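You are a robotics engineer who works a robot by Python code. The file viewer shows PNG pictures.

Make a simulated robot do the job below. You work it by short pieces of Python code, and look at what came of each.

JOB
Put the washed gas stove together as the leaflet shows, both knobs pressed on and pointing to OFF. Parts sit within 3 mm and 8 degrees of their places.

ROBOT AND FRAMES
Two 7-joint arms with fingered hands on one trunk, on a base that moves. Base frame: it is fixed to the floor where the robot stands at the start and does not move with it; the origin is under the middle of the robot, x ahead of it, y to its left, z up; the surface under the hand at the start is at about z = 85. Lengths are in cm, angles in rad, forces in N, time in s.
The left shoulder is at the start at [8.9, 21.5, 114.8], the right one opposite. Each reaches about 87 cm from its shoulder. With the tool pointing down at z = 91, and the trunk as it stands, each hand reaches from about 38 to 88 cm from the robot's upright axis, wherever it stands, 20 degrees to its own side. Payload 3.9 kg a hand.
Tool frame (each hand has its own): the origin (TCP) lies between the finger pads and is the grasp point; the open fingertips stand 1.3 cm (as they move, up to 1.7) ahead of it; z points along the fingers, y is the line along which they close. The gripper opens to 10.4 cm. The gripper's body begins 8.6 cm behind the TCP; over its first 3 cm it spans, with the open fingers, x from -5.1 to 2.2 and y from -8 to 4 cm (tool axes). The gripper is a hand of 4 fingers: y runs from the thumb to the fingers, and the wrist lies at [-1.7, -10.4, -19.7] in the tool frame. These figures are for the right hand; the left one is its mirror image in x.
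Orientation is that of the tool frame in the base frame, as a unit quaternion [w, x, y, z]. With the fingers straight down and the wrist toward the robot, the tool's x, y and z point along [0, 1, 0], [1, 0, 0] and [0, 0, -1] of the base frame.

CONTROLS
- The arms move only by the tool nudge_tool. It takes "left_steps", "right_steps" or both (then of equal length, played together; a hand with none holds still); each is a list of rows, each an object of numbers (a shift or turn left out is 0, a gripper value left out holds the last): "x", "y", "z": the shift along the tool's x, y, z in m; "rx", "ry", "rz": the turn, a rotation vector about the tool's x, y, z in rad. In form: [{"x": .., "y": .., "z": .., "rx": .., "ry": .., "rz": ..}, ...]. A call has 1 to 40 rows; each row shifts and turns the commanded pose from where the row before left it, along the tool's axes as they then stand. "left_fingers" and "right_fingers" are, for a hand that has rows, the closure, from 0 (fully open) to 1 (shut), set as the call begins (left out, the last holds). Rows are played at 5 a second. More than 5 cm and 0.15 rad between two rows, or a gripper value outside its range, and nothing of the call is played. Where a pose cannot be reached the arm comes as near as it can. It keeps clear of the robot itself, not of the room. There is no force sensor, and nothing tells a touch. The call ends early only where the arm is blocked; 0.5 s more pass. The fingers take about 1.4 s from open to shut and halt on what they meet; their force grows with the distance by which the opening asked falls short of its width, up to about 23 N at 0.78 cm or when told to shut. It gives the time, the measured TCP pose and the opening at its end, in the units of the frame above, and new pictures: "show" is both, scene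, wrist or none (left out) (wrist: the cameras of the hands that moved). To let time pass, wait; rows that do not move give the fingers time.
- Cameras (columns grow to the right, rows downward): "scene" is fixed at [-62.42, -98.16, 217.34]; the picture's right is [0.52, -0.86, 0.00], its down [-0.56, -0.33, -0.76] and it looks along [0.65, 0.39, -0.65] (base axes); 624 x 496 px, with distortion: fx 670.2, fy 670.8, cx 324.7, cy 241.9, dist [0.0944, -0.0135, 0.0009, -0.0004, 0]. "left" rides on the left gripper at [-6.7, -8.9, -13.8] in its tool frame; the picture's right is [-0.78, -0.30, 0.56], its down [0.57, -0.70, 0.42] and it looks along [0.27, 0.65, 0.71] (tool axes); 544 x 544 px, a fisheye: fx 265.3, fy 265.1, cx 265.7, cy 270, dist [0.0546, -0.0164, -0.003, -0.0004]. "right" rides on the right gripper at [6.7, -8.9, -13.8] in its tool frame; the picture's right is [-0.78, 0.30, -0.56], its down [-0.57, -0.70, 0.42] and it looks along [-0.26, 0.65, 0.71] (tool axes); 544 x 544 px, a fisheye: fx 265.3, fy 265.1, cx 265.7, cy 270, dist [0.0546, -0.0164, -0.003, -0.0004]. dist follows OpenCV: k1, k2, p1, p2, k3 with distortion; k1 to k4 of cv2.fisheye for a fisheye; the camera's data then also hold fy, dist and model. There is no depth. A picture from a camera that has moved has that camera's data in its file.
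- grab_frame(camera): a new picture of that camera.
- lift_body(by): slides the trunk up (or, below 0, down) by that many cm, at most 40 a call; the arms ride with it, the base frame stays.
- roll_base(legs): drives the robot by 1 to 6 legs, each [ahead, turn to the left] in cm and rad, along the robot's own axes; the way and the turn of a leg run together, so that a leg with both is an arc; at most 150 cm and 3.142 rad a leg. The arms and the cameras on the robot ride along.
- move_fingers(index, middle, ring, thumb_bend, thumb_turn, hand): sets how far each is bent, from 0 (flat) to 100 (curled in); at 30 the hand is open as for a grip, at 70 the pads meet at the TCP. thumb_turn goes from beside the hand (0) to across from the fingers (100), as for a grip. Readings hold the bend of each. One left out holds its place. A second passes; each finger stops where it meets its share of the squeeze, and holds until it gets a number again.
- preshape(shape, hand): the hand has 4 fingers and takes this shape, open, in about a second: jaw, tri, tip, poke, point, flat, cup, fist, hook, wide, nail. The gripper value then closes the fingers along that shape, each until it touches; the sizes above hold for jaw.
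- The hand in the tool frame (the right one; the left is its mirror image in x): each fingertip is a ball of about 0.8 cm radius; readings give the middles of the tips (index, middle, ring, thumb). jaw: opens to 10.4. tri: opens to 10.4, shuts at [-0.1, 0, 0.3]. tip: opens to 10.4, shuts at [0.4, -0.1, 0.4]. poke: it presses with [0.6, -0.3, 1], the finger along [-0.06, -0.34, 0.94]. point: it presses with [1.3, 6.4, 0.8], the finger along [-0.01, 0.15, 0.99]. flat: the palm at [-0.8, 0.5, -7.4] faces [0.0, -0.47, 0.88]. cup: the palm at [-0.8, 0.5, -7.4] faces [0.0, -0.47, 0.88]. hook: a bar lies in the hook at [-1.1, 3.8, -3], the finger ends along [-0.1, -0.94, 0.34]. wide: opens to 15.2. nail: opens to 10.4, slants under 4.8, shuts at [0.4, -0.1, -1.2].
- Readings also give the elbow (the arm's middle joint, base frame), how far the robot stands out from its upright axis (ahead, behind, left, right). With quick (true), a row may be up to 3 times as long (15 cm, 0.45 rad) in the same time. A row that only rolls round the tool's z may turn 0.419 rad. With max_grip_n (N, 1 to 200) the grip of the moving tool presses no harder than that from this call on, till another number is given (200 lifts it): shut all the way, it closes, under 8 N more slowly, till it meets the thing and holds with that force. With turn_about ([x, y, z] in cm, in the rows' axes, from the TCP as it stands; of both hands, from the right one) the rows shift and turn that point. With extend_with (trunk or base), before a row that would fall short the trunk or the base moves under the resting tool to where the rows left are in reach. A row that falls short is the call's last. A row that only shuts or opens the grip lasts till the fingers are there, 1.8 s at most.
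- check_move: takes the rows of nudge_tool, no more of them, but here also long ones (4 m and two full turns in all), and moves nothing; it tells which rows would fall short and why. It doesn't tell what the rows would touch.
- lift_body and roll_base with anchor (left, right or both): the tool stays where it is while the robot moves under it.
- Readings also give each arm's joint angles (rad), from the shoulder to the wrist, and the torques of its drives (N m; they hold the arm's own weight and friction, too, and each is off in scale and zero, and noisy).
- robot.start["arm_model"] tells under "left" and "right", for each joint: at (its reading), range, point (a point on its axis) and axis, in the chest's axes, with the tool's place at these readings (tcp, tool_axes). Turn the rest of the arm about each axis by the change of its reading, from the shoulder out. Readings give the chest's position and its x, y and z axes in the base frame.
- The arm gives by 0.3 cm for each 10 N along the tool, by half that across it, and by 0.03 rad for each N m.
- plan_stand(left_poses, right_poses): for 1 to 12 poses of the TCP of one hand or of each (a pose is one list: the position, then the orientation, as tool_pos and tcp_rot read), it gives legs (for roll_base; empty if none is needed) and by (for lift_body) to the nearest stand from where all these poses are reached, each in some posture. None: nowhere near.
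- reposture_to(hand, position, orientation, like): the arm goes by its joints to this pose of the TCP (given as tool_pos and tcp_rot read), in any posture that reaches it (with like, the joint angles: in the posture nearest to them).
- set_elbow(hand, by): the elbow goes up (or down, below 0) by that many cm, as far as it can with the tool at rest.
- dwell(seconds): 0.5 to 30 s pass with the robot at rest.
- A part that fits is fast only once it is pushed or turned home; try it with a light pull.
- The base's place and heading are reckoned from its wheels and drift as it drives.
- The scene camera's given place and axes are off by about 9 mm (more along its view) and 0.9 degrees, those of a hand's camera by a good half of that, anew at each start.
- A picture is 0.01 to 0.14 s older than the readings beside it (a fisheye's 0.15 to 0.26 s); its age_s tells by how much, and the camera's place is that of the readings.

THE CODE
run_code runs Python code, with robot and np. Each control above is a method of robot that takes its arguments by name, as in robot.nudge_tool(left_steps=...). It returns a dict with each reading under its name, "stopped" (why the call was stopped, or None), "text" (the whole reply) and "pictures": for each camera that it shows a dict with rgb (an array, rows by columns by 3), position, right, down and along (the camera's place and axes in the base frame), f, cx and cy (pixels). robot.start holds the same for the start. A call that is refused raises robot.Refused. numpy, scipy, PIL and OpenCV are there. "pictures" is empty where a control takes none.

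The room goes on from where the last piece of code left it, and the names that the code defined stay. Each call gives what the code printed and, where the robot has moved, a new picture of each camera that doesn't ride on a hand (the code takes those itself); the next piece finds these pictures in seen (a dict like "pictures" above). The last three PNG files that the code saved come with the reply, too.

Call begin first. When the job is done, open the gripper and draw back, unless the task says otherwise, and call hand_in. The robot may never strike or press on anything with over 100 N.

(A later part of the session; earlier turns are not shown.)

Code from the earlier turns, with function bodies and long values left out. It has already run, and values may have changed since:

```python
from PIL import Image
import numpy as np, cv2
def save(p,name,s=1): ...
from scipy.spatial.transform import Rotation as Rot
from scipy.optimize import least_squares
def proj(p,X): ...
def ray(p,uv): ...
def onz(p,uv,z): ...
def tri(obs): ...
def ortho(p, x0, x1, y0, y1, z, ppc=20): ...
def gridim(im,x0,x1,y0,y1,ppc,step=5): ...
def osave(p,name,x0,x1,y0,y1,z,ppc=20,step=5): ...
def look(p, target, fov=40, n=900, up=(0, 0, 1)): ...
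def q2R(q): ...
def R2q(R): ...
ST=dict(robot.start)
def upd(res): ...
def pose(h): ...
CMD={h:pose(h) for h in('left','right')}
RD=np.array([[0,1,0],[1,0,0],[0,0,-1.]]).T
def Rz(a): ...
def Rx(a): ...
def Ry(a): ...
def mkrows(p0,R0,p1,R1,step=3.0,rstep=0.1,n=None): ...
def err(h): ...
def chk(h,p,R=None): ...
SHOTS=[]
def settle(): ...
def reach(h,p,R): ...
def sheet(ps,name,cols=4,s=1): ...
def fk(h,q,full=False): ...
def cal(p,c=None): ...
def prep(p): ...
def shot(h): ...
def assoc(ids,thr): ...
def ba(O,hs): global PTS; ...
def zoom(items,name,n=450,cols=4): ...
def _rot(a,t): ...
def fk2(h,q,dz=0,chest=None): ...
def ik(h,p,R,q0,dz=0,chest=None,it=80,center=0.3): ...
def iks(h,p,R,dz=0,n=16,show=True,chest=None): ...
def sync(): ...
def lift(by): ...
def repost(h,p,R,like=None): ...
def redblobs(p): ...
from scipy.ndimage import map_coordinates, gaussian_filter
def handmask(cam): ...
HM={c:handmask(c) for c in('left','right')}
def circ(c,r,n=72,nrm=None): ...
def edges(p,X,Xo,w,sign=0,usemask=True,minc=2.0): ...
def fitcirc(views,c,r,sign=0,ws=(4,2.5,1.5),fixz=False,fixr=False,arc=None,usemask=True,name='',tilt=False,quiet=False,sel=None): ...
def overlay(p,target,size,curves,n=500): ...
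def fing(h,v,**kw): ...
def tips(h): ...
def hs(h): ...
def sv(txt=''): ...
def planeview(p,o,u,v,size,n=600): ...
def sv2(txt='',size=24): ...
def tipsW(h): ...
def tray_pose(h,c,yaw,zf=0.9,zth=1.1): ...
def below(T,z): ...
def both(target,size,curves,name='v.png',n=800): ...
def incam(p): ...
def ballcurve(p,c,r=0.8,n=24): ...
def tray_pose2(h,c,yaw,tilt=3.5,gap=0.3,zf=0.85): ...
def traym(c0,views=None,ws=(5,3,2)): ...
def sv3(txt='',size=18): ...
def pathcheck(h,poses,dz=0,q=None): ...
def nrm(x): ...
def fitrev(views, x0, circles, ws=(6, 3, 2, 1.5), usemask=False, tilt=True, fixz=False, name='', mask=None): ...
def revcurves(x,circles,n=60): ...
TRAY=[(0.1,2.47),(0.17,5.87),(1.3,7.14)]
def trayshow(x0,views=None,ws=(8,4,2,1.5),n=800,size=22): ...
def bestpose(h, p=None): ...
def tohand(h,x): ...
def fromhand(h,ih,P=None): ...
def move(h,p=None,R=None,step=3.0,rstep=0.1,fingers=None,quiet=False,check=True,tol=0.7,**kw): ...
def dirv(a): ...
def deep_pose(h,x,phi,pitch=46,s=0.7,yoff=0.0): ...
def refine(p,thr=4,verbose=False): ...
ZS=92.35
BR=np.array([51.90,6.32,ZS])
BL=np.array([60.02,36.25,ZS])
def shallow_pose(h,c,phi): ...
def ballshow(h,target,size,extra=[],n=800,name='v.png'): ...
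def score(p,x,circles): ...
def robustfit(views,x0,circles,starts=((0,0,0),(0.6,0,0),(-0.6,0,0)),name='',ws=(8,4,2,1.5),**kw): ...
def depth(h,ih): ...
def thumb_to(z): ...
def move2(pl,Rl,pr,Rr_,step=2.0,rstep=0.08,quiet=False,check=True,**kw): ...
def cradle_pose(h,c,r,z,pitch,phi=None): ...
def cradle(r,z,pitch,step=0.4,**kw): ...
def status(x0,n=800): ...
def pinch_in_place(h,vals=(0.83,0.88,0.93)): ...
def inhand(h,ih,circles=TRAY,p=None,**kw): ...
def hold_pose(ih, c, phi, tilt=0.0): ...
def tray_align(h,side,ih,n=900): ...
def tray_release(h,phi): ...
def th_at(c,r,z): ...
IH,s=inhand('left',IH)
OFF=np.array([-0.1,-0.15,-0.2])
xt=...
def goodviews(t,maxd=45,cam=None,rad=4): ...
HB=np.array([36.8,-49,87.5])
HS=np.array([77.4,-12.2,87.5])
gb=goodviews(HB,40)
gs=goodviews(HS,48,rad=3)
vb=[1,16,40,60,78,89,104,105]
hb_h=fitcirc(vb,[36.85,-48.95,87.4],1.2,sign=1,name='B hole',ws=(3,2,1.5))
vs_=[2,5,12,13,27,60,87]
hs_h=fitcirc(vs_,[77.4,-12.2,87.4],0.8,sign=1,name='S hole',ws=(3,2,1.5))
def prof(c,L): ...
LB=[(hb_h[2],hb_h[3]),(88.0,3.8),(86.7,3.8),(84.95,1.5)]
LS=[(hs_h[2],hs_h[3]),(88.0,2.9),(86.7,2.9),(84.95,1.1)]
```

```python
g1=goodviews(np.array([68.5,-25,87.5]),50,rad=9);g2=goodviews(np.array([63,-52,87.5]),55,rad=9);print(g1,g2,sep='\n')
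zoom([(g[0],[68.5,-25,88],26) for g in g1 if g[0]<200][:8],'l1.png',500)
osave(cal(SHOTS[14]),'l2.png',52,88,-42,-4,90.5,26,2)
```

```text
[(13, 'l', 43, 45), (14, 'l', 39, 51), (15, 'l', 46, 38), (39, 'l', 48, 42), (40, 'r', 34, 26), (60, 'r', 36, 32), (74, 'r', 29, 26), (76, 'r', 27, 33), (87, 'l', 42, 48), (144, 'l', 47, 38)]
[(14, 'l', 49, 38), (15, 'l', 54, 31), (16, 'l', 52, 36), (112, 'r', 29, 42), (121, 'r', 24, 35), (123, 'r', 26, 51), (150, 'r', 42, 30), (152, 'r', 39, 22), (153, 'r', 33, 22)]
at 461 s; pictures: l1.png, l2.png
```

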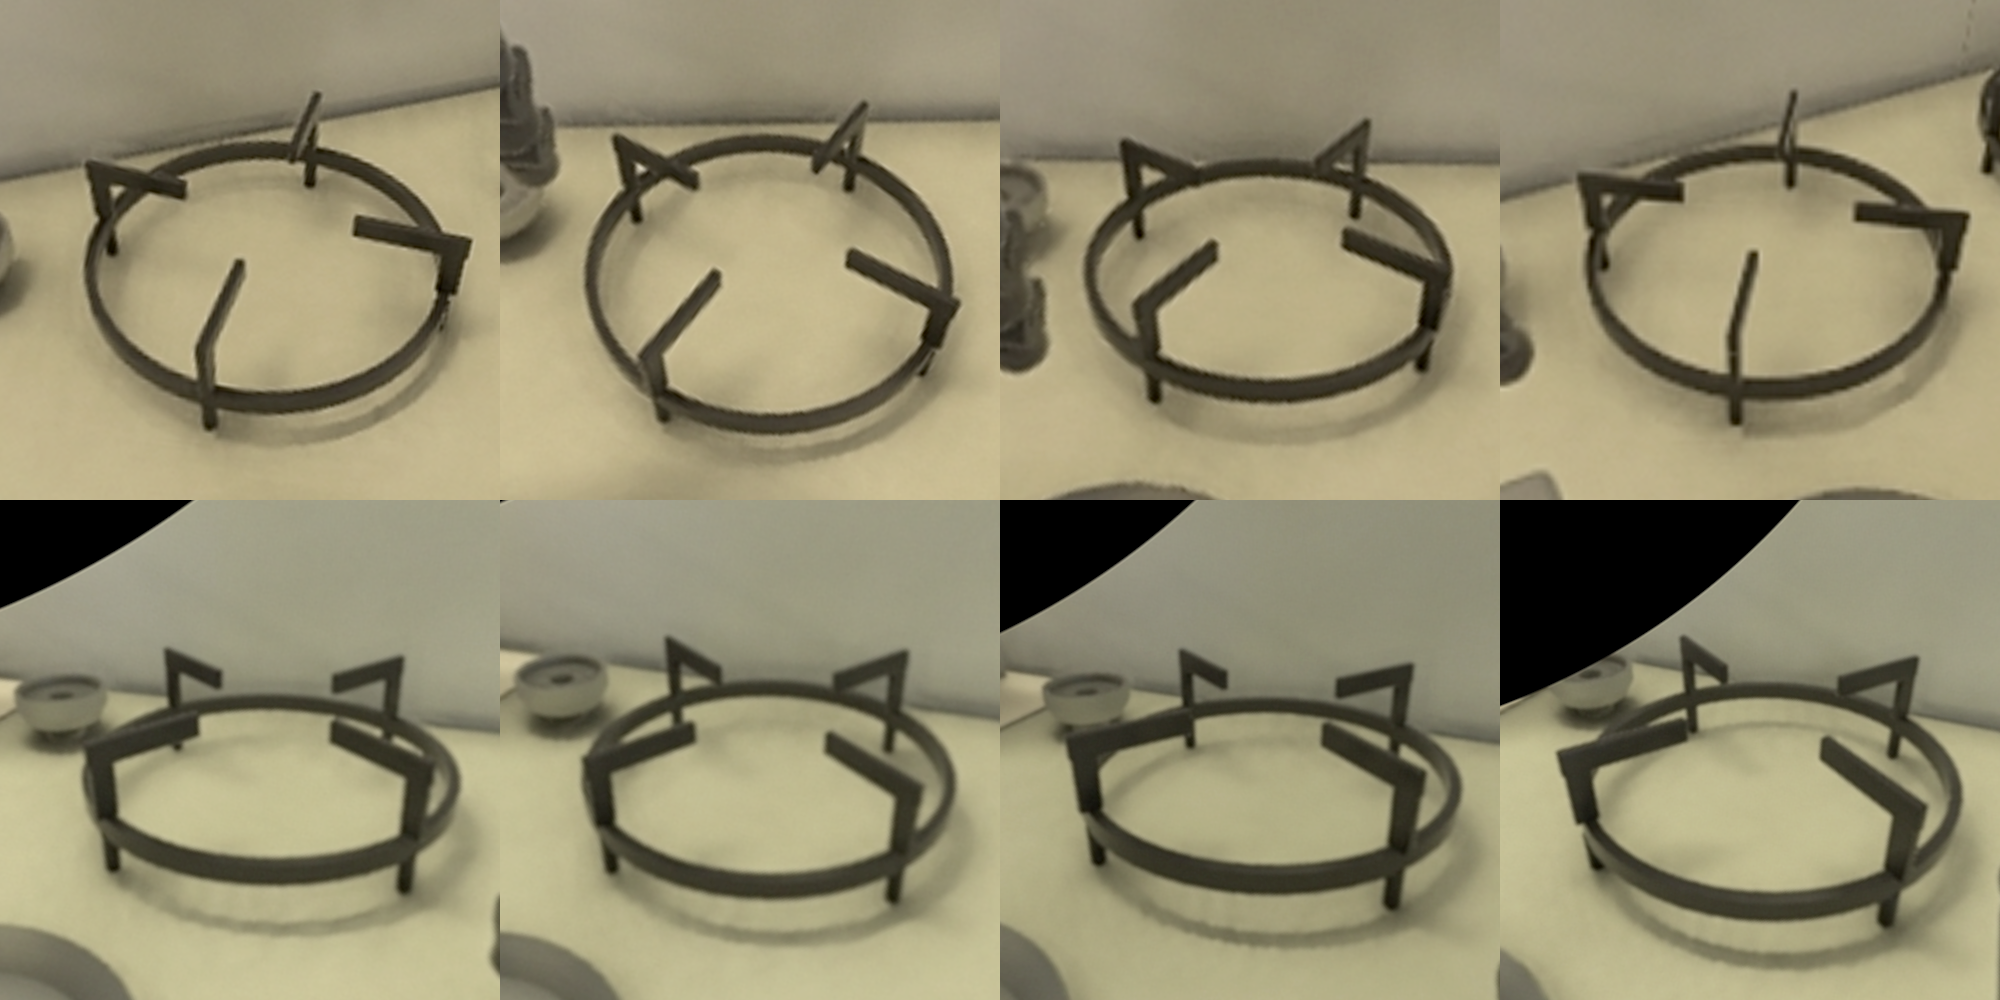

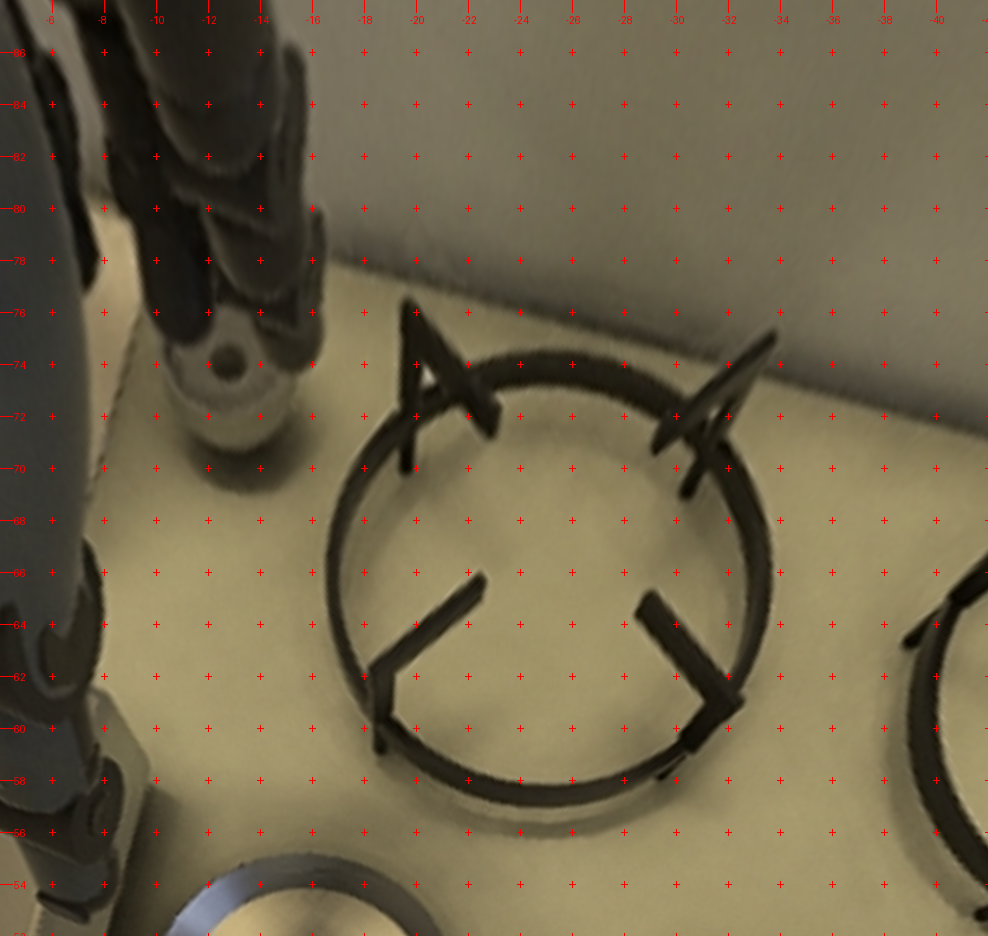

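```python
SG=np.array([9.2,2.6,5.9,9.2])   # ring radius, ring mid height, prong mid height, leg radius
def sup_local(g=SG):
    P=[];T=[]
    for k in range(4):
        a=90*k
        for d in np.linspace(10,80,12):
            P.append(g[0]*dirv(a+d)+[0,0,g[1]]);T.append(dirv(a+d+90))
        for r in np.linspace(5.0,8.2,6): P.append(r*dirv(a)+[0,0,g[2]]);T.append(dirv(a))
        for z in(0.4,0.7,1.0,1.3,1.6,3.7,4.2,4.7): P.append(g[3]*dirv(a)+[0,0,z]);T.append(np.array([0,0,1.]))
    return np.array(P),np.array(T)
def supR(x): return Rot.from_rotvec([np.radians(x[4]),np.radians(x[5]),0]).as_matrix()@Rz(x[3])
def sup_world(x,g=SG):
    P,T=sup_local(g);R=supR(x);return P@R.T+x[:3],T@R.T
def ridge(p,X,T,w,usemask=True):
    uv=proj(p,X);t=proj(p,X+0.05*T)-uv;L=np.linalg.norm(t,axis=1);n=np.c_[t[:,1],-t[:,0]]/(L[:,None]+1e-9)
    ppc=p['f']/np.linalg.norm(X-p['position'],axis=1)
    W=w+0.62*ppc
    s=np.linspace(-1,1,61)[None]*W[:,None]
    P=uv[:,None]+s[...,None]*n[:,None]
    if 'gray' not in p: p['gray']=p['rgb'].astype(float)[...,:2].mean(-1)
    V=map_coordinates(p['gray'],[P[...,1],P[...,0]],order=1,mode='nearest')
    off=np.zeros(len(X));ok=np.zeros(len(X),bool)
    for i in range(len(X)):
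        v=V[i];k=np.argmin(gaussian_filter(v,2)+np.abs(np.arange(61)-30)*0.15)
        l=v[:k+1].max();r=v[k:].max();m=v[k]
        if min(l,r)-m<18: continue
        tl=m+0.55*(l-m);tr=m+0.55*(r-m)
        a=k
        while a>0 and v[a]<tl: a-=1
        b=k
        while b<60 and v[b]<tr: b+=1
        sa=np.interp(tl,[v[a+1],v[a]],[s[i,a+1],s[i,a]]);sb=np.interp(tr,[v[b-1],v[b]],[s[i,b-1],s[i,b]])
        wd=(sb-sa)/ppc[i]
        if 0.2<wd<1.25+1.0/ppc[i]: off[i]=(sa+sb)/2;ok[i]=True
    ok&=(L/0.05/ppc>0.35)&(uv.min(1)>6)&(uv.max(1)<538)&(np.hypot(uv[:,0]-265.7,uv[:,1]-270)<296)
    if usemask:
        u=np.clip(uv.round().astype(int),0,543); ok&=HM[p['cam']][u[:,1],u[:,0]]==0
    return uv+off[:,None]*n,n,ok
def fitsup(views,x0,free=(1,1,1,1,1,1),geo=False,ws=(8,5,3,2),usemask=True,name='sup'):
    global SG
    ps=[cal(SHOTS[v]) if isinstance(v,int) else v for v in views]
    x=np.r_[np.array(x0,float),SG];fr=np.array(list(free)+[geo,geo,geo,False],bool)
    for w in ws:
        X,T=sup_world(x[:6],x[6:]);E=[ridge(p,X,T,w,usemask) for p in ps]
        def f(y):
            z=x.copy();z[fr]=y;X,_=sup_world(z[:6],z[6:])
            return np.concatenate([(((proj(p,X)-e)*n).sum(1))[ok] for p,(e,n,ok) in zip(ps,E)])
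        s=least_squares(f,x[fr],loss='cauchy',f_scale=0.6);x[fr]=s.x
    res=f(s.x);print(name,x[:6].round(2),x[6:].round(2) if geo else '','n',[int(e[2].sum()) for e in E],'med %.2f'%np.median(np.abs(res)))
    if geo: SG=x[6:].copy()
    return x[:6]
def supcurves(x):
    X,_=sup_world(x,SG);R=supR(x)
    ends=np.array([r*dirv(90*k)+[0,0,z] for k in range(4) for r,z in((9.2,0),(4.3,SG[2]),(9.65,SG[2]+0.4))])@R.T+x[:3]
    return [X,ends]
S1=fitsup([13,14,15,39,40,60,74,76,87],[68.5,-25.2,84.93,41,0,0],(1,1,0,1,0,0),geo=True)
S2=fitsup([14,16,112,121,123,150],[63,-52,84.93,-30,0,0],(1,1,0,1,0,0))
sheet([overlay(i,S1[:3]+[0,0,3],25,supcurves(S1),650) for i in(14,76,87)]+[overlay(i,S2[:3]+[0,0,3],25,supcurves(S2),650) for i in(16,121,123)],'v.png',3)
```

```text
sup [ 68.23 -25.91  84.93  39.81   0.     0.  ] [9.22 2.31 5.82 9.2 ] n [88, 82, 84, 89, 74, 80, 80, 83, 87] med 0.30
sup [ 62.38 -51.41  84.93 -30.03   0.     0.  ]  n [82, 85, 79, 72, 69, 77] med 0.42
at 461 s; pictures: v.png
```

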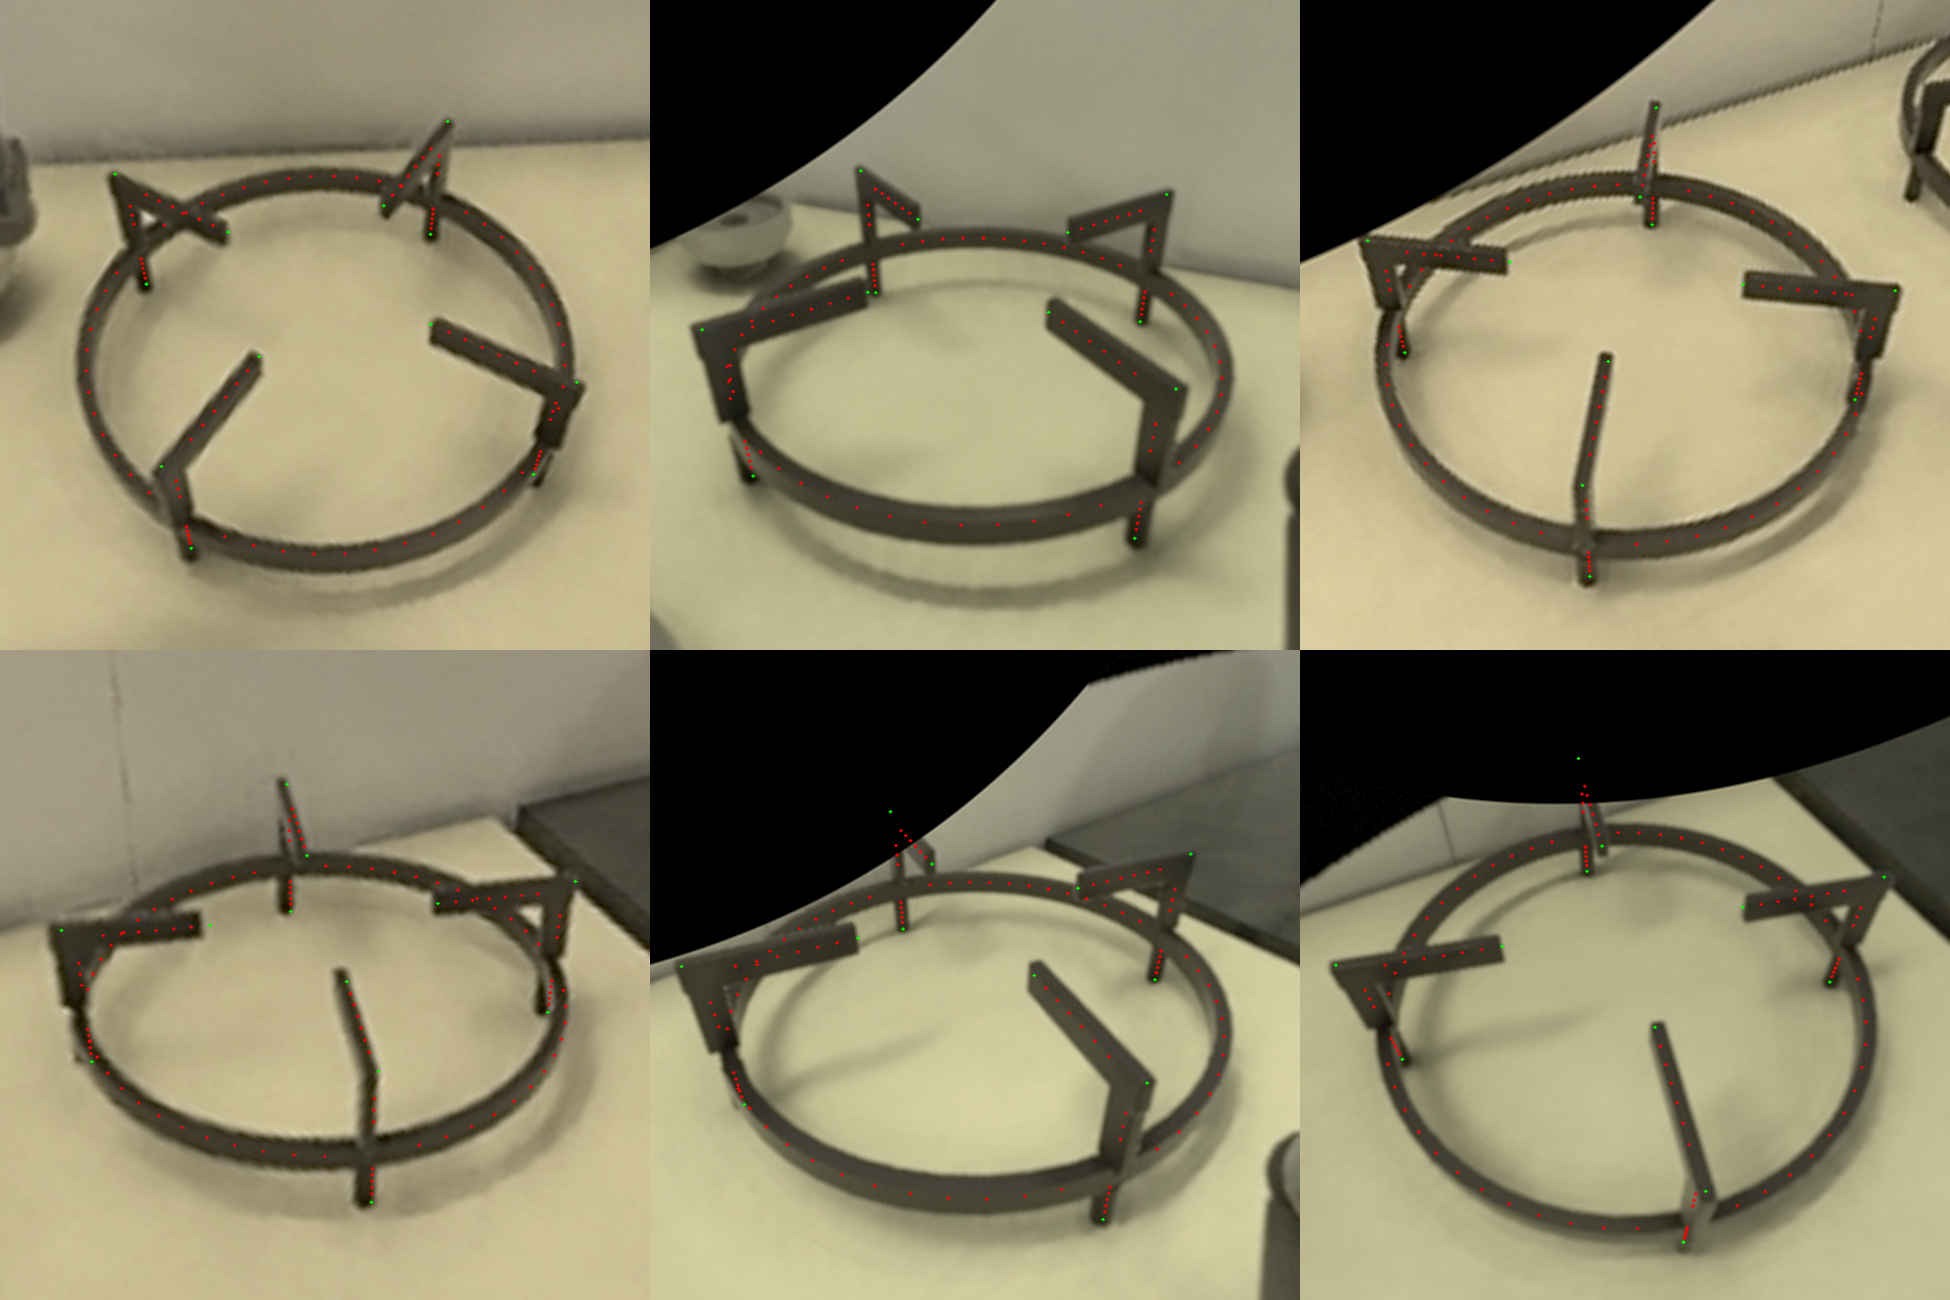

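```python
move('left',[50,25,112],Rz(40)@RD@Rx(15))
upd(robot.move_fingers(thumb_bend=30,hand='left'));upd(robot.preshape(shape='tri',hand='left'));fing('left',0.0)
move('left',[50,8,108],Rz(0)@RD);print(ST['left_joint angles'])
fing('right',0.05)
HB=np.array([36.85,-48.2,84.95])
for yaw in(0,20,40):
    pathcheck('right',[(HB+[0,0,12],Rz(yaw)@RD),(HB+[0,0,3],Rz(yaw)@RD),([48,-18,93],Rz(yaw)@RD),([48,-18,88],Rz(yaw)@RD)])
```

```text
left at [ 49.84  24.83 112.05] err [-0.16 -0.17  0.05] [ 0.2 -0.1 -0.1] w 2.6
left at [ 49.62   7.98 108.08] err [-0.38 -0.02  0.08] [0.  0.  0.1] w 10.29
[1.592, 1.232, -1.3, 2.086, -1.916, 1.318, -1.861]
[ 36.8 -48.2  97. ] [ 0.69  2.42 -1.51  2.4   1.02 -0.07  0.78] err 0.00 margin 0.11 elbow [  0. -44. 140.] wrist [ 26. -50. 117.]
[ 36.8 -48.2  88. ] [ 1.38  2.21 -2.38  2.09 -0.17 -0.04  1.68] err 0.00 margin 0.16 elbow [  1. -49. 131.] wrist [ 26. -50. 108.]
[ 48. -18.  93.] [ 0.51  1.31 -0.97  2.42  0.45 -1.23  1.36] err 0.00 margin 0.04 elbow [ 18. -49. 115.] wrist [ 38. -20. 113.]
[ 48. -18.  88.] [ 0.31  1.13 -0.88  2.31  0.28 -1.22  1.25] err 0.00 margin 0.12 elbow [ 16. -47. 109.] wrist [ 38. -20. 108.]
[ 36.8 -48.2  97. ] [ 1.16  2.37 -1.67  2.26  2.17 -0.45 -0.61] err 0.00 margin 0.20 elbow [ -1. -46. 135.] wrist [ 28. -53. 117.]
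[ 36.8 -48.2  88. ] [ 1.08  2.15 -1.83  2.15  2.2  -0.21 -0.73] err 0.00 margin 0.24 elbow [  4. -49. 133.] wrist [ 28. -53. 108.]
[ 48. -18.  93.] [ 0.72  1.51 -1.18  2.41  0.59 -0.84  1.11] err 0.00 margin 0.08 elbow [ 18. -50. 122.] wrist [ 39. -23. 113.]
[ 48. -18.  88.] [ 0.45  1.34 -1.02  2.31  0.46 -0.87  1.03] err 0.00 margin 0.12 elbow [ 17. -49. 116.] wrist [ 39. -23. 108.]
[ 36.8 -48.2  97. ] [ 1.37  2.29 -1.8   2.09  2.38 -0.74 -1.09] err 0.00 margin 0.28 elbow [  0. -48. 133.] wrist [ 30. -56. 117.]
[ 36.8 -48.2  88. ] [ 1.27  2.08 -1.94  1.96  2.57 -0.53 -1.35] err 0.00 margin 0.29 elbow [  6. -50. 132.] wrist [ 30. -56. 108.]
[ 48. -18.  93.] [ 0.69  1.53 -1.09  2.36  0.94 -0.66  0.55] err 0.00 margin 0.12 elbow [ 17. -50. 122.] wrist [ 41. -26. 113.]
[ 48. -18.  88.] [ 0.46  1.38 -0.96  2.27  0.81 -0.69  0.5 ] err 0.00 margin 0.17 elbow [ 17. -49. 117.] wrist [ 41. -26. 108.]
at 473 s; pictures: scene
```

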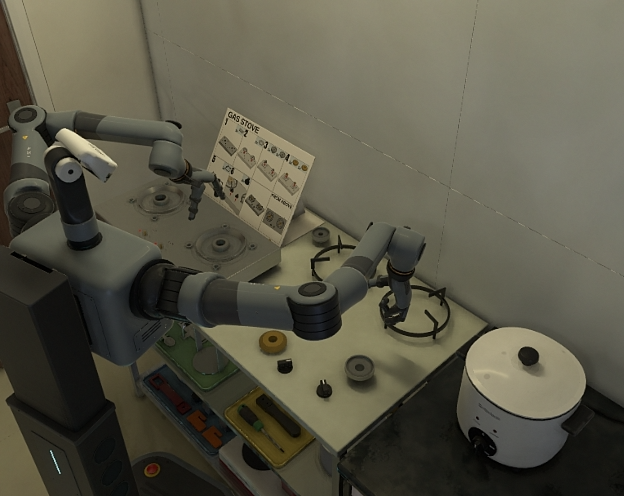

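```python
lift(6)
RB=Rz(25)@RD
move('right',HB+[4,0,15],Rz(-20)@RD@Rx(15));print(ST['right_joint angles'])
move('right',HB+[0,0,10],RB);settle();print(ST['right_joint angles'],ST['right_elbow'])
print(reach('right',HB+[0,0,3],RB)[1])
b=shot('right');save(b,'r.png',2)
```

```text
chest [0.05, -0.06, 128.25] [(array([-0.2 , -0.01, -0.13]), array([0.   , 0.162, 0.162])), (array([-0.076,  0.104, -0.241]), array([ 0.128, -0.029,  0.085]))]
right at [ 40.67 -48.08  99.9 ] err [-0.18  0.12 -0.05] [-0.1 -0.2  0. ] w 9.45
[0.496, 2.149, -1.1, 2.241, 1.309, -0.571, 0.981]
right at [ 36.76 -48.26  95.03] err [-0.09 -0.06  0.08] [0.2 0.  0.2] w 9.45
[0.948, 2.143, -1.646, 2.096, 2.487, -0.319, -1.026] [4.49, -48.55, 139.93]
every row is in reach
right fingertips at the last pose, as now bent (base frame): [[41.2, -44.8, 87.6], [42.4, -46.8, 87.6], [37.4, -51.2, 93.3], [31.5, -50.7, 87.8]]
at 480 s; pictures: scene, r.png
```

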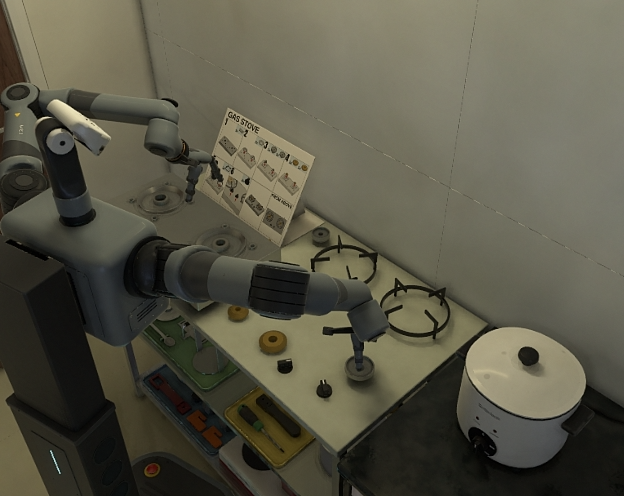

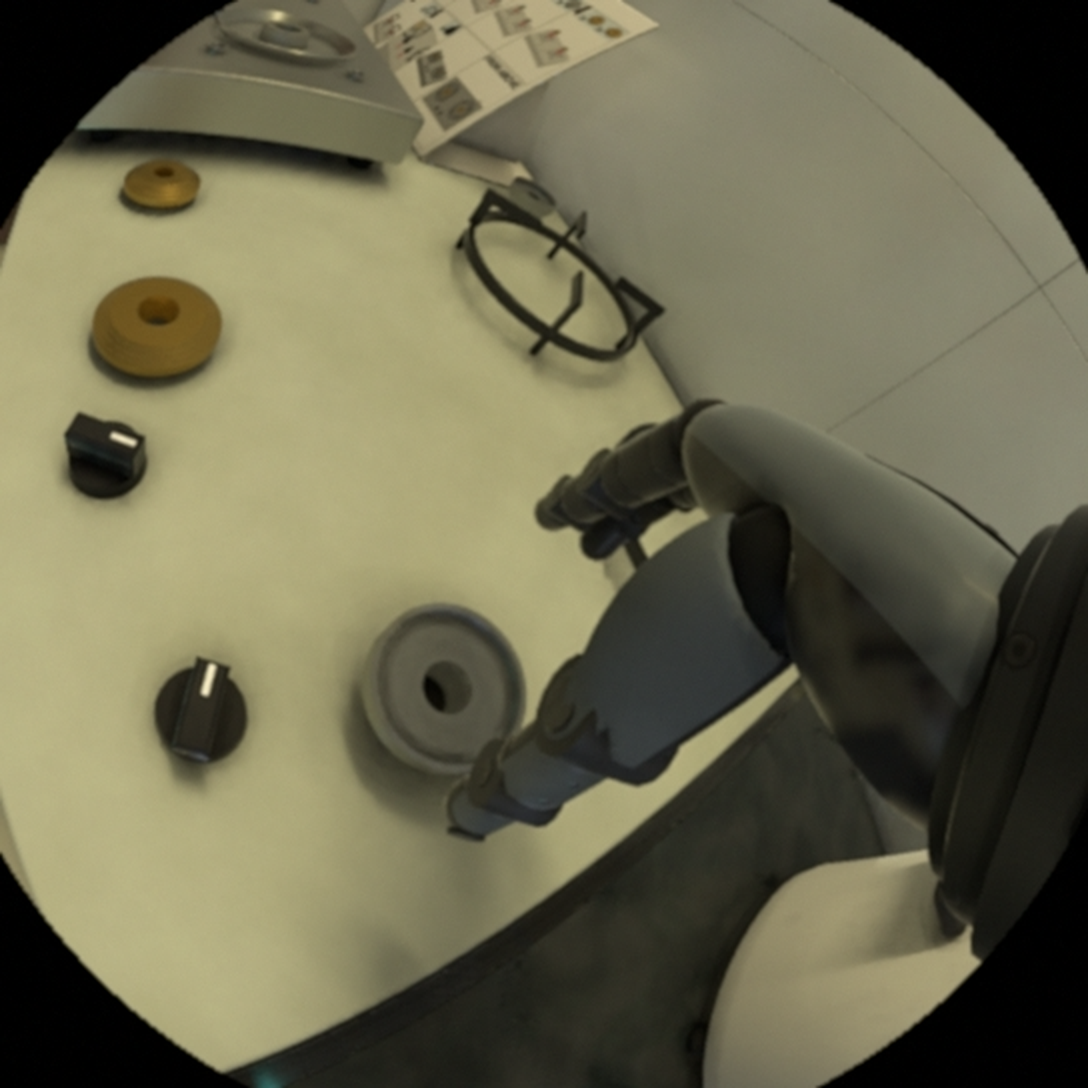

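```python
b1=b
vb=[b1,1,16,40,60,78,89,104,105]
x=fitcirc(vb,[36.83,-48.2,87.7],1.18,sign=1,name='B hole',ws=(3,2,1.5))
x2=fitcirc([b1],x[:3],1.18,sign=1,name='B hole',ws=(3,2,1.5),fixz=True)
x3=fitcirc([b1],[*x2[:2],x[2]+0.55],3.7,name='B outer',arc='far',ws=(3,2,1.5),fixz=True)
x4=fitcirc([b1],[*x2[:2],x[2]+0.55],3.35,name='B inner',sign=1,arc='near',ws=(2,1.5),fixz=True)
HEADB=[(2.75,1.18,1),(3.3,3.72,0,'far'),(3.3,3.35,1,'near'),(2.1,3.62,0,'near')]
xh=fitrev([b1],np.r_[x2[:2],84.95,0,0],HEADB,ws=(3,2,1.5),tilt=False,fixz=True,usemask=True)
Image.fromarray(overlay(b1,xh[:3]+[0,0,2],11,revcurves(xh,HEADB),900)).save('v.png')
```

```text
B hole c [ 36.82 -48.17  87.78] r 1.16  n [72, 72, 66, 70, 66, 72, 66, 48, 72] med 0.48
B hole c [ 36.81 -48.18  87.78] r 1.16  n [72] med 0.10
B outer c [ 36.81 -48.17  88.33] r 3.67  n [27] med 0.07
B inner c [ 36.78 -48.15  88.33] r 3.34  n [32] med 0.19
 c [ 36.83 -48.17  84.95] tilt [0. 0.] n 154 med 0.20
at 480 s; pictures: v.png
```

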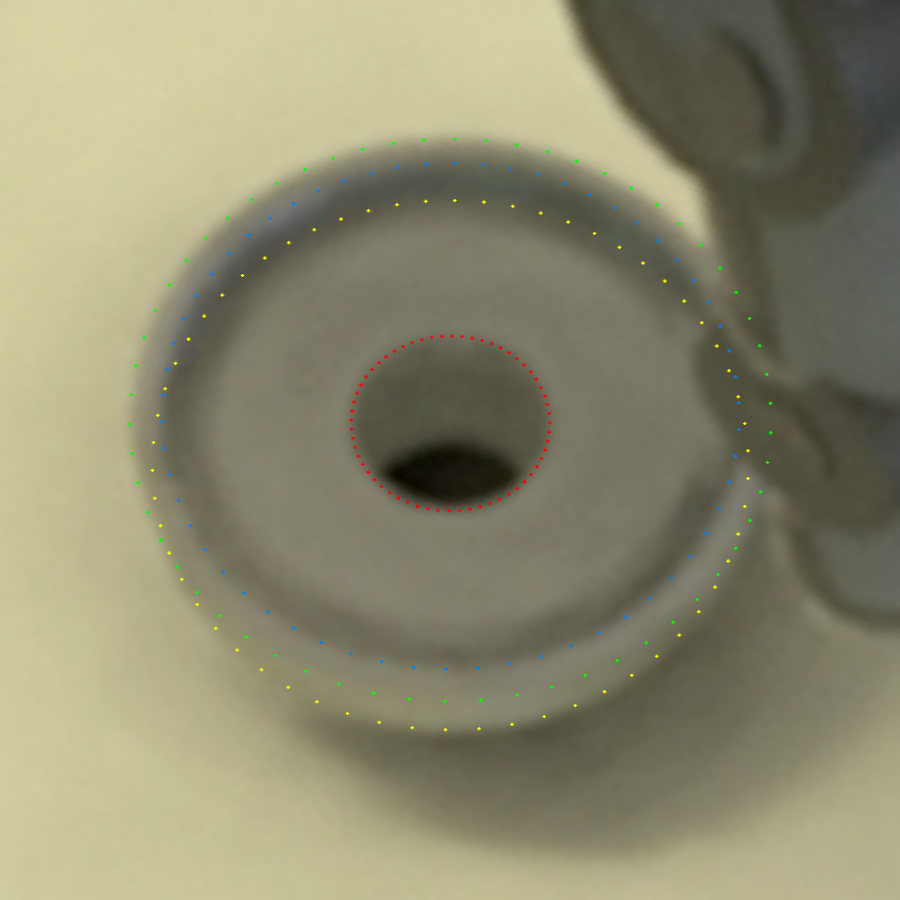

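```python
HEADB=[(2.82,1.16,1),(3.37,3.67,0,'far'),(3.37,3.34,1,'near'),(2.1,3.62,0,'near')]
def trim(h,n=1,gain=0.8):
    e=err(h)[0];CMD[h]=(CMD[h][0]+gain*e,CMD[h][1])
HB=np.array([36.82,-48.17,84.95])
move('right',HB+[0,0,5.5],RB,step=1.5);move('right',HB+[0,0,3.03]+[0.05,0.03,0],RB,step=0.7);settle();print(tipsW('right'))
fing('right',1,max_grip_n=14);settle();hs('right')
move('right',CMD['right'][0]+[0,0,1.0],step=0.4);settle();hs('right')
b=shot('right');xh=robustfit([b],np.r_[HB+[0,0,1],0,0],HEADB,ws=(5,3,1.5),name='head');IH=tohand('right',xh);print(IH)
Image.fromarray(overlay(b,xh[:3]+[0,0,2],16,revcurves(xh,HEADB),900)).save('v.png')
```

```text
right at [ 36.88 -48.05  90.52] err [0.06 0.12 0.07] [0.2 0.1 0.2] w 9.45
right at [ 36.76 -48.09  87.9 ] err [-0.11  0.05 -0.08] [0.2 0.1 0.2] w 9.45
[[ 41.166 -44.625  87.503]
 [ 42.307 -46.63   87.513]
 [ 37.393 -51.099  93.277]
 [ 31.476 -50.504  87.763]]
right tri w 7.21 bend [40.0, 43.0, 99.0, 46.0, 99.0] [[1.12, 4.47, 0.59], [-1.08, 4.31, 0.35], [-2.98, -0.73, -5.99], [0.1, -3.9, 0.24]]
right at [ 36.84 -48.15  89.1 ] err [-0.03 -0.01  0.12] [0.2 0.1 0.2] w 7.16
right tri w 7.16 bend [40.0, 43.0, 100.0, 46.0, 100.0] [[1.12, 4.47, 0.59], [-1.08, 4.31, 0.35], [-3.0, -0.47, -6.4], [0.07, -3.89, 0.3]]
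head c [ 37.25 -48.15  85.7 ] tilt [-0.7 -0.3] score 0.44
(array([-0.168,  0.341,  3.278]), array([ 0.001, -0.014, -1.   ]))
at 487 s; pictures: scene, v.png
```

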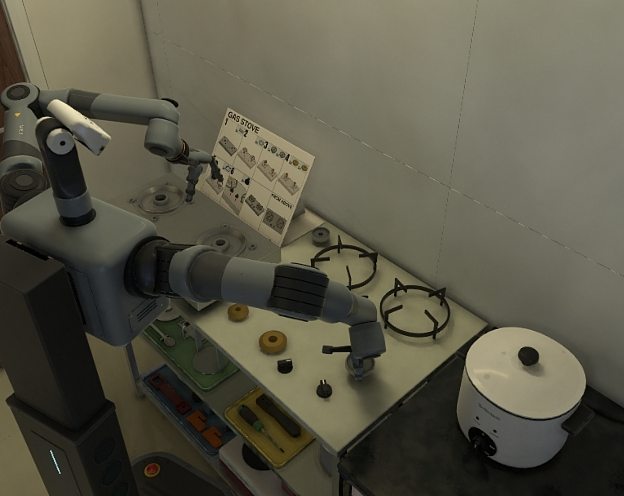

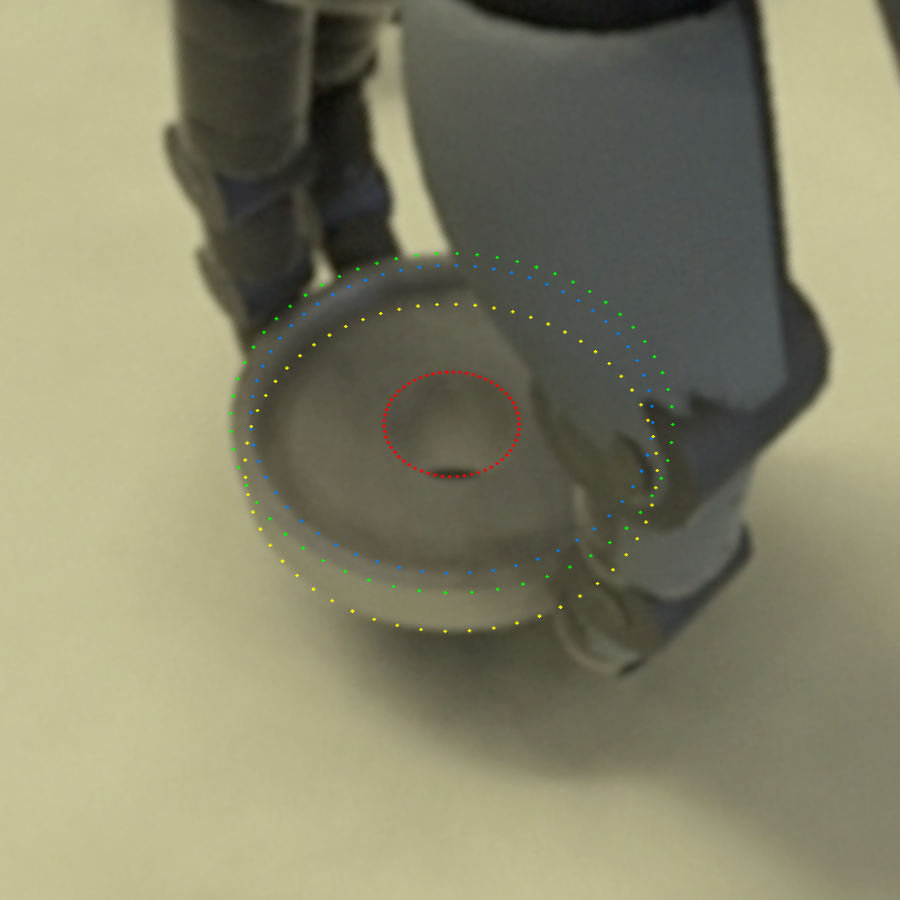

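```python
zg=87.98
move('right',[CMD['right'][0][0],CMD['right'][0][1],zg+4],step=1.5)
move('right',[46,-36,zg+4],step=2);move('right',[51,-17,zg+4],step=2);move('right',[51,-17,zg+0.8],step=1)
move('left',[52,8,104],Rz(-10)@RD)
settle();a=shot('left');b=shot('right')
xh=robustfit([a,b],fromhand('right',IH),HEADB,ws=(5,3,1.5),name='head');print(tohand('right',xh))
sheet([overlay(p,xh[:3]+[0,0,2],16,revcurves(xh,HEADB),800) for p in(a,b)],'v.png',2)
```

```text
right at [ 36.61 -48.33  91.89] err [-0.26 -0.19 -0.09] [0.2 0.3 0.2] w 7.16
right at [ 46.07 -35.9   91.87] err [ 0.07  0.1  -0.11] [0.2 0.3 0.1] w 7.15
right at [ 50.97 -17.12  92.06] err [-0.03 -0.12  0.08] [0.2 0.1 0.1] w 7.16
right at [ 50.74 -17.06  88.7 ] err [-0.26 -0.06 -0.08] [0.2 0.3 0.2] w 7.16
left at [ 52.05   7.98 103.99] err [ 0.05 -0.02 -0.01] [0.1 0.2 0.3] w 10.29
head c [ 51.28 -16.99  85.55] tilt [ 0.2 -0.1] score 0.48
(array([-0.107,  0.263,  3.233]), array([-0.003,  0.002, -1.   ]))
at 496 s; pictures: scene, v.png
```

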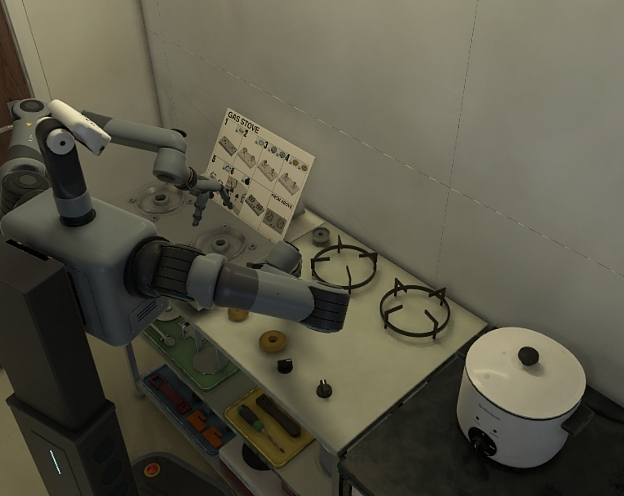

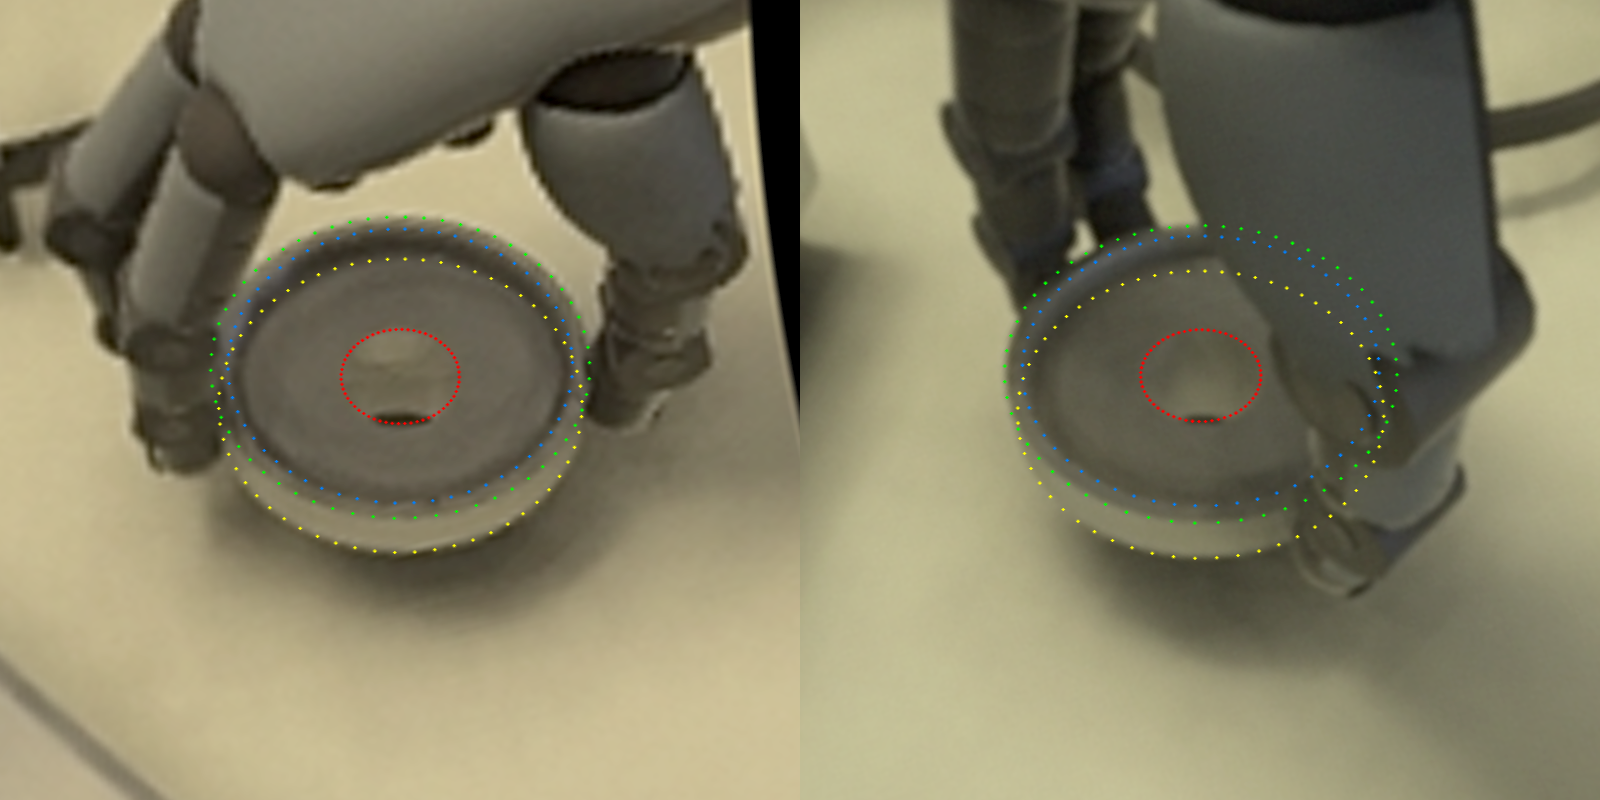

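```python
move('right',CMD['right'][0]+[0,0,-0.68],step=0.2)
fing('right',0.05);settle()
move('right',CMD['right'][0]+[0,0,10],step=1.5);move('right',[58,-40,104],Rz(10)@RD)
HB=np.array([51.28,-16.99,84.95])
RL=Rz(-25)@RD
pathcheck('left',[(HB+[0,0,10],RL),(HB+[0,0,3],RL),(HB+[0,0,15],RL),(BL+[0,0,8],Rz(0)@RD),(BL+[0,0,3],Rz(0)@RD)])
move('left',HB+[0,3,18],RL);move('left',HB+[0,0,9],RL);settle();a=shot('left')
xh=robustfit([a],np.r_[HB,0,0],HEADB,ws=(5,3,1.5),name='head',tilt=False,fixz=True);print(err('left'))
Image.fromarray(overlay(a,xh[:3]+[0,0,2],16,revcurves(xh,HEADB),800)).save('v.png')
```

```text
right at [ 50.94 -17.04  88.05] err [-0.06 -0.04 -0.05] [0.2 0.3 0.2] w 7.14
right at [ 51.02 -17.08  98.26] err [ 0.02 -0.08  0.16] [0.2 0.1 0.2] w 9.91
right at [ 57.99 -40.09 104.14] err [-0.01 -0.09  0.14] [-0.1  0.2  0.1] w 9.91
[ 51.3 -17.   95. ] [ 1.71  0.29 -1.77  1.39 -2.04  0.82 -1.81] err 0.00 margin 0.57 elbow [ 38.  18. 133.] wrist [ 43. -11. 115.]
[ 51.3 -17.   88. ] [ 1.6   0.18 -1.84  1.26 -2.15  0.74 -1.74] err 0.00 margin 0.58 elbow [ 37.  16. 128.] wrist [ 43. -11. 108.]
[ 51.3 -17.  100. ] [ 1.79  0.36 -1.73  1.45 -1.94  0.85 -1.86] err 0.00 margin 0.62 elbow [ 37.  19. 136.] wrist [ 43. -11. 120.]
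[ 60.   36.2 100.4] [ 1.21  1.56 -1.52  1.59 -1.66  0.58 -2.71] err 0.00 margin 0.29 elbow [ 20.  49. 134.] wrist [ 50.  38. 120.]
[60.  36.2 95.4] [ 1.11  1.48 -1.5   1.53 -1.74  0.51 -2.66] err 0.00 margin 0.30 elbow [ 21.  48. 131.] wrist [ 50.  38. 115.]
left at [ 51.11 -14.06 103.03] err [-0.17 -0.07  0.08] [ 0.   0.2 -0.2] w 10.29
left at [ 51.21 -17.19  93.94] err [-0.07 -0.2  -0.01] [ 0.   0.2 -0.3] w 10.29
head c [ 51.23 -16.84  84.95] tilt [0. 0.] score 0.66
(array([-0.07, -0.19,  0.  ]), array([ 0.035,  0.158, -0.321]))
at 508 s; pictures: scene, v.png
```

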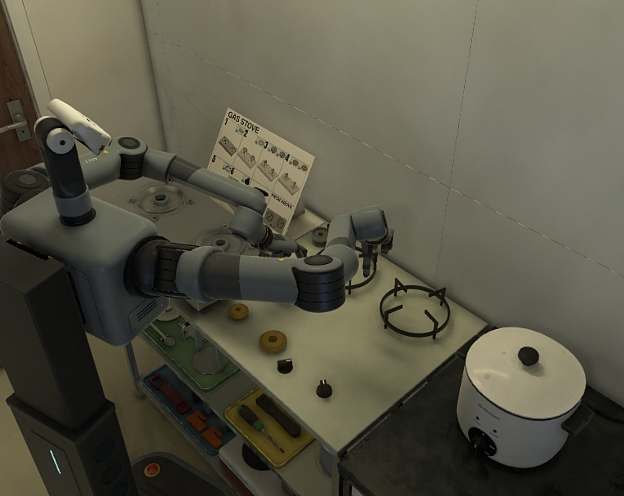

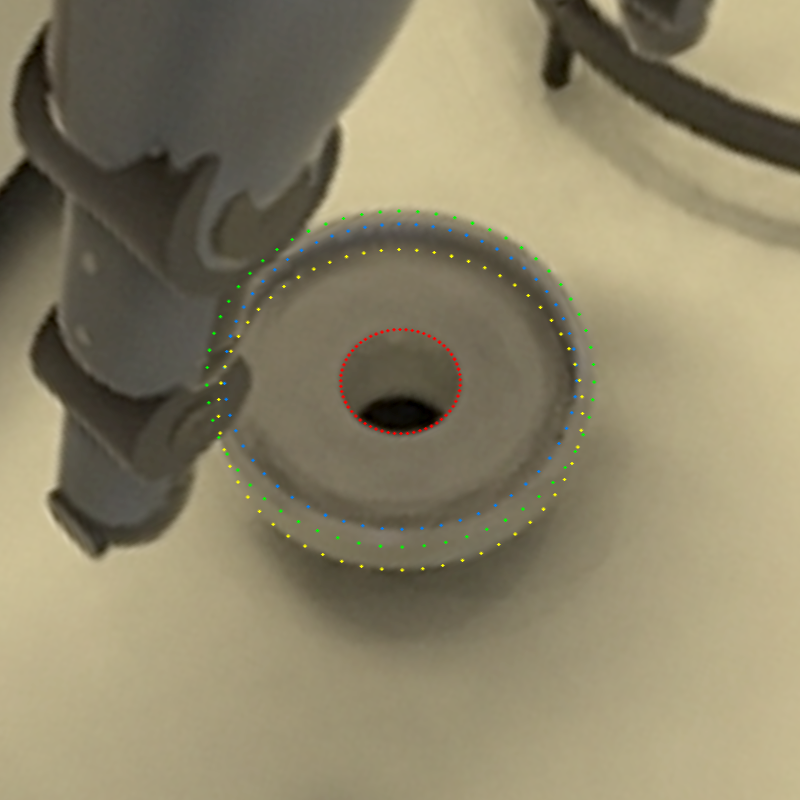

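```python
CMD['left']=(CMD['left'][0]+[-0.1,-0.12,0.02],CMD['left'][1])
HB=np.r_[xh[:2],84.95]
move('left',HB+[0,0,5.5]-0.2*RL[:,1],RL,step=1.5);move('left',HB+[0,0,3.05]-0.2*RL[:,1],RL,step=0.7);settle();print(tipsW('left'))
fing('left',1,max_grip_n=16);settle();hs('left')
move('left',CMD['left'][0]+[0,0,1.0],step=0.4);settle();hs('left')
a=shot('left');xh=robustfit([a],np.r_[HB+[0,0,1],0,0],HEADB,ws=(5,3,1.5),name='head');IH=tohand('left',xh);print(IH)
Image.fromarray(overlay(a,xh[:3]+[0,0,2],16,revcurves(xh,HEADB),800)).save('v.png')
if abs(ST['left_gripper_width']-7.2)<0.4:
    move('left',CMD['left'][0]+[0,0,12],step=2)
    move('left',*hold_pose(IH,BL+[0,0,5],10),step=2.5);settle();hs('left');print(ST['left_joint angles'])
    save(shot('left'),'l.png',1.6)
```

```text
left at [ 51.04 -16.65  90.47] err [-0.01  0.1   0.02] [ 0.   0.2 -0.3] w 10.29
left at [ 50.95 -16.55  87.94] err [-0.1   0.2  -0.06] [ 0.   0.2 -0.3] w 10.29
[[ 55.604 -20.061  87.615]
 [ 56.9   -18.163  87.483]
 [ 51.653 -13.508  93.37 ]
 [ 45.609 -13.971  87.876]]
left tri w 7.26 bend [37.0, 45.0, 100.0, 46.0, 99.0] [[-1.04, 4.56, 0.53], [1.08, 4.0, 0.47], [3.05, -0.51, -6.29], [-0.04, -4.04, 0.28]]
left at [ 50.92 -16.66  88.93] err [-0.13  0.09 -0.07] [ 0.   0.2 -0.3] w 7.26
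left tri w 7.26 bend [37.0, 45.0, 100.0, 45.0, 99.0] [[-1.04, 4.46, 0.6], [1.08, 4.0, 0.47], [3.01, -0.41, -6.42], [-0.04, -4.04, 0.28]]
head c [ 51.43 -16.88  85.43] tilt [-2.3  0.6] score 0.39
(array([0.042, 0.396, 3.567]), array([-0.008, -0.041, -0.999]))
left at [ 51.06 -16.66 100.92] err [ 0.01  0.09 -0.08] [ 0.   0.2 -0.3] w 7.21
left at [ 59.67  36.35 100.95] err [-0.11  0.16  0.02] [ 0.1  0.2 -0.2] w 7.2
left tri w 7.2 bend [37.0, 45.0, 100.0, 46.0, 99.0] [[-1.09, 4.64, 0.6], [1.08, 4.07, 0.41], [3.01, -0.41, -6.42], [0.01, -4.02, 0.21]]
[1.208, 1.539, -1.459, 1.609, -1.794, 0.73, -2.449]
at 523 s; pictures: scene, v.png, l.png
```

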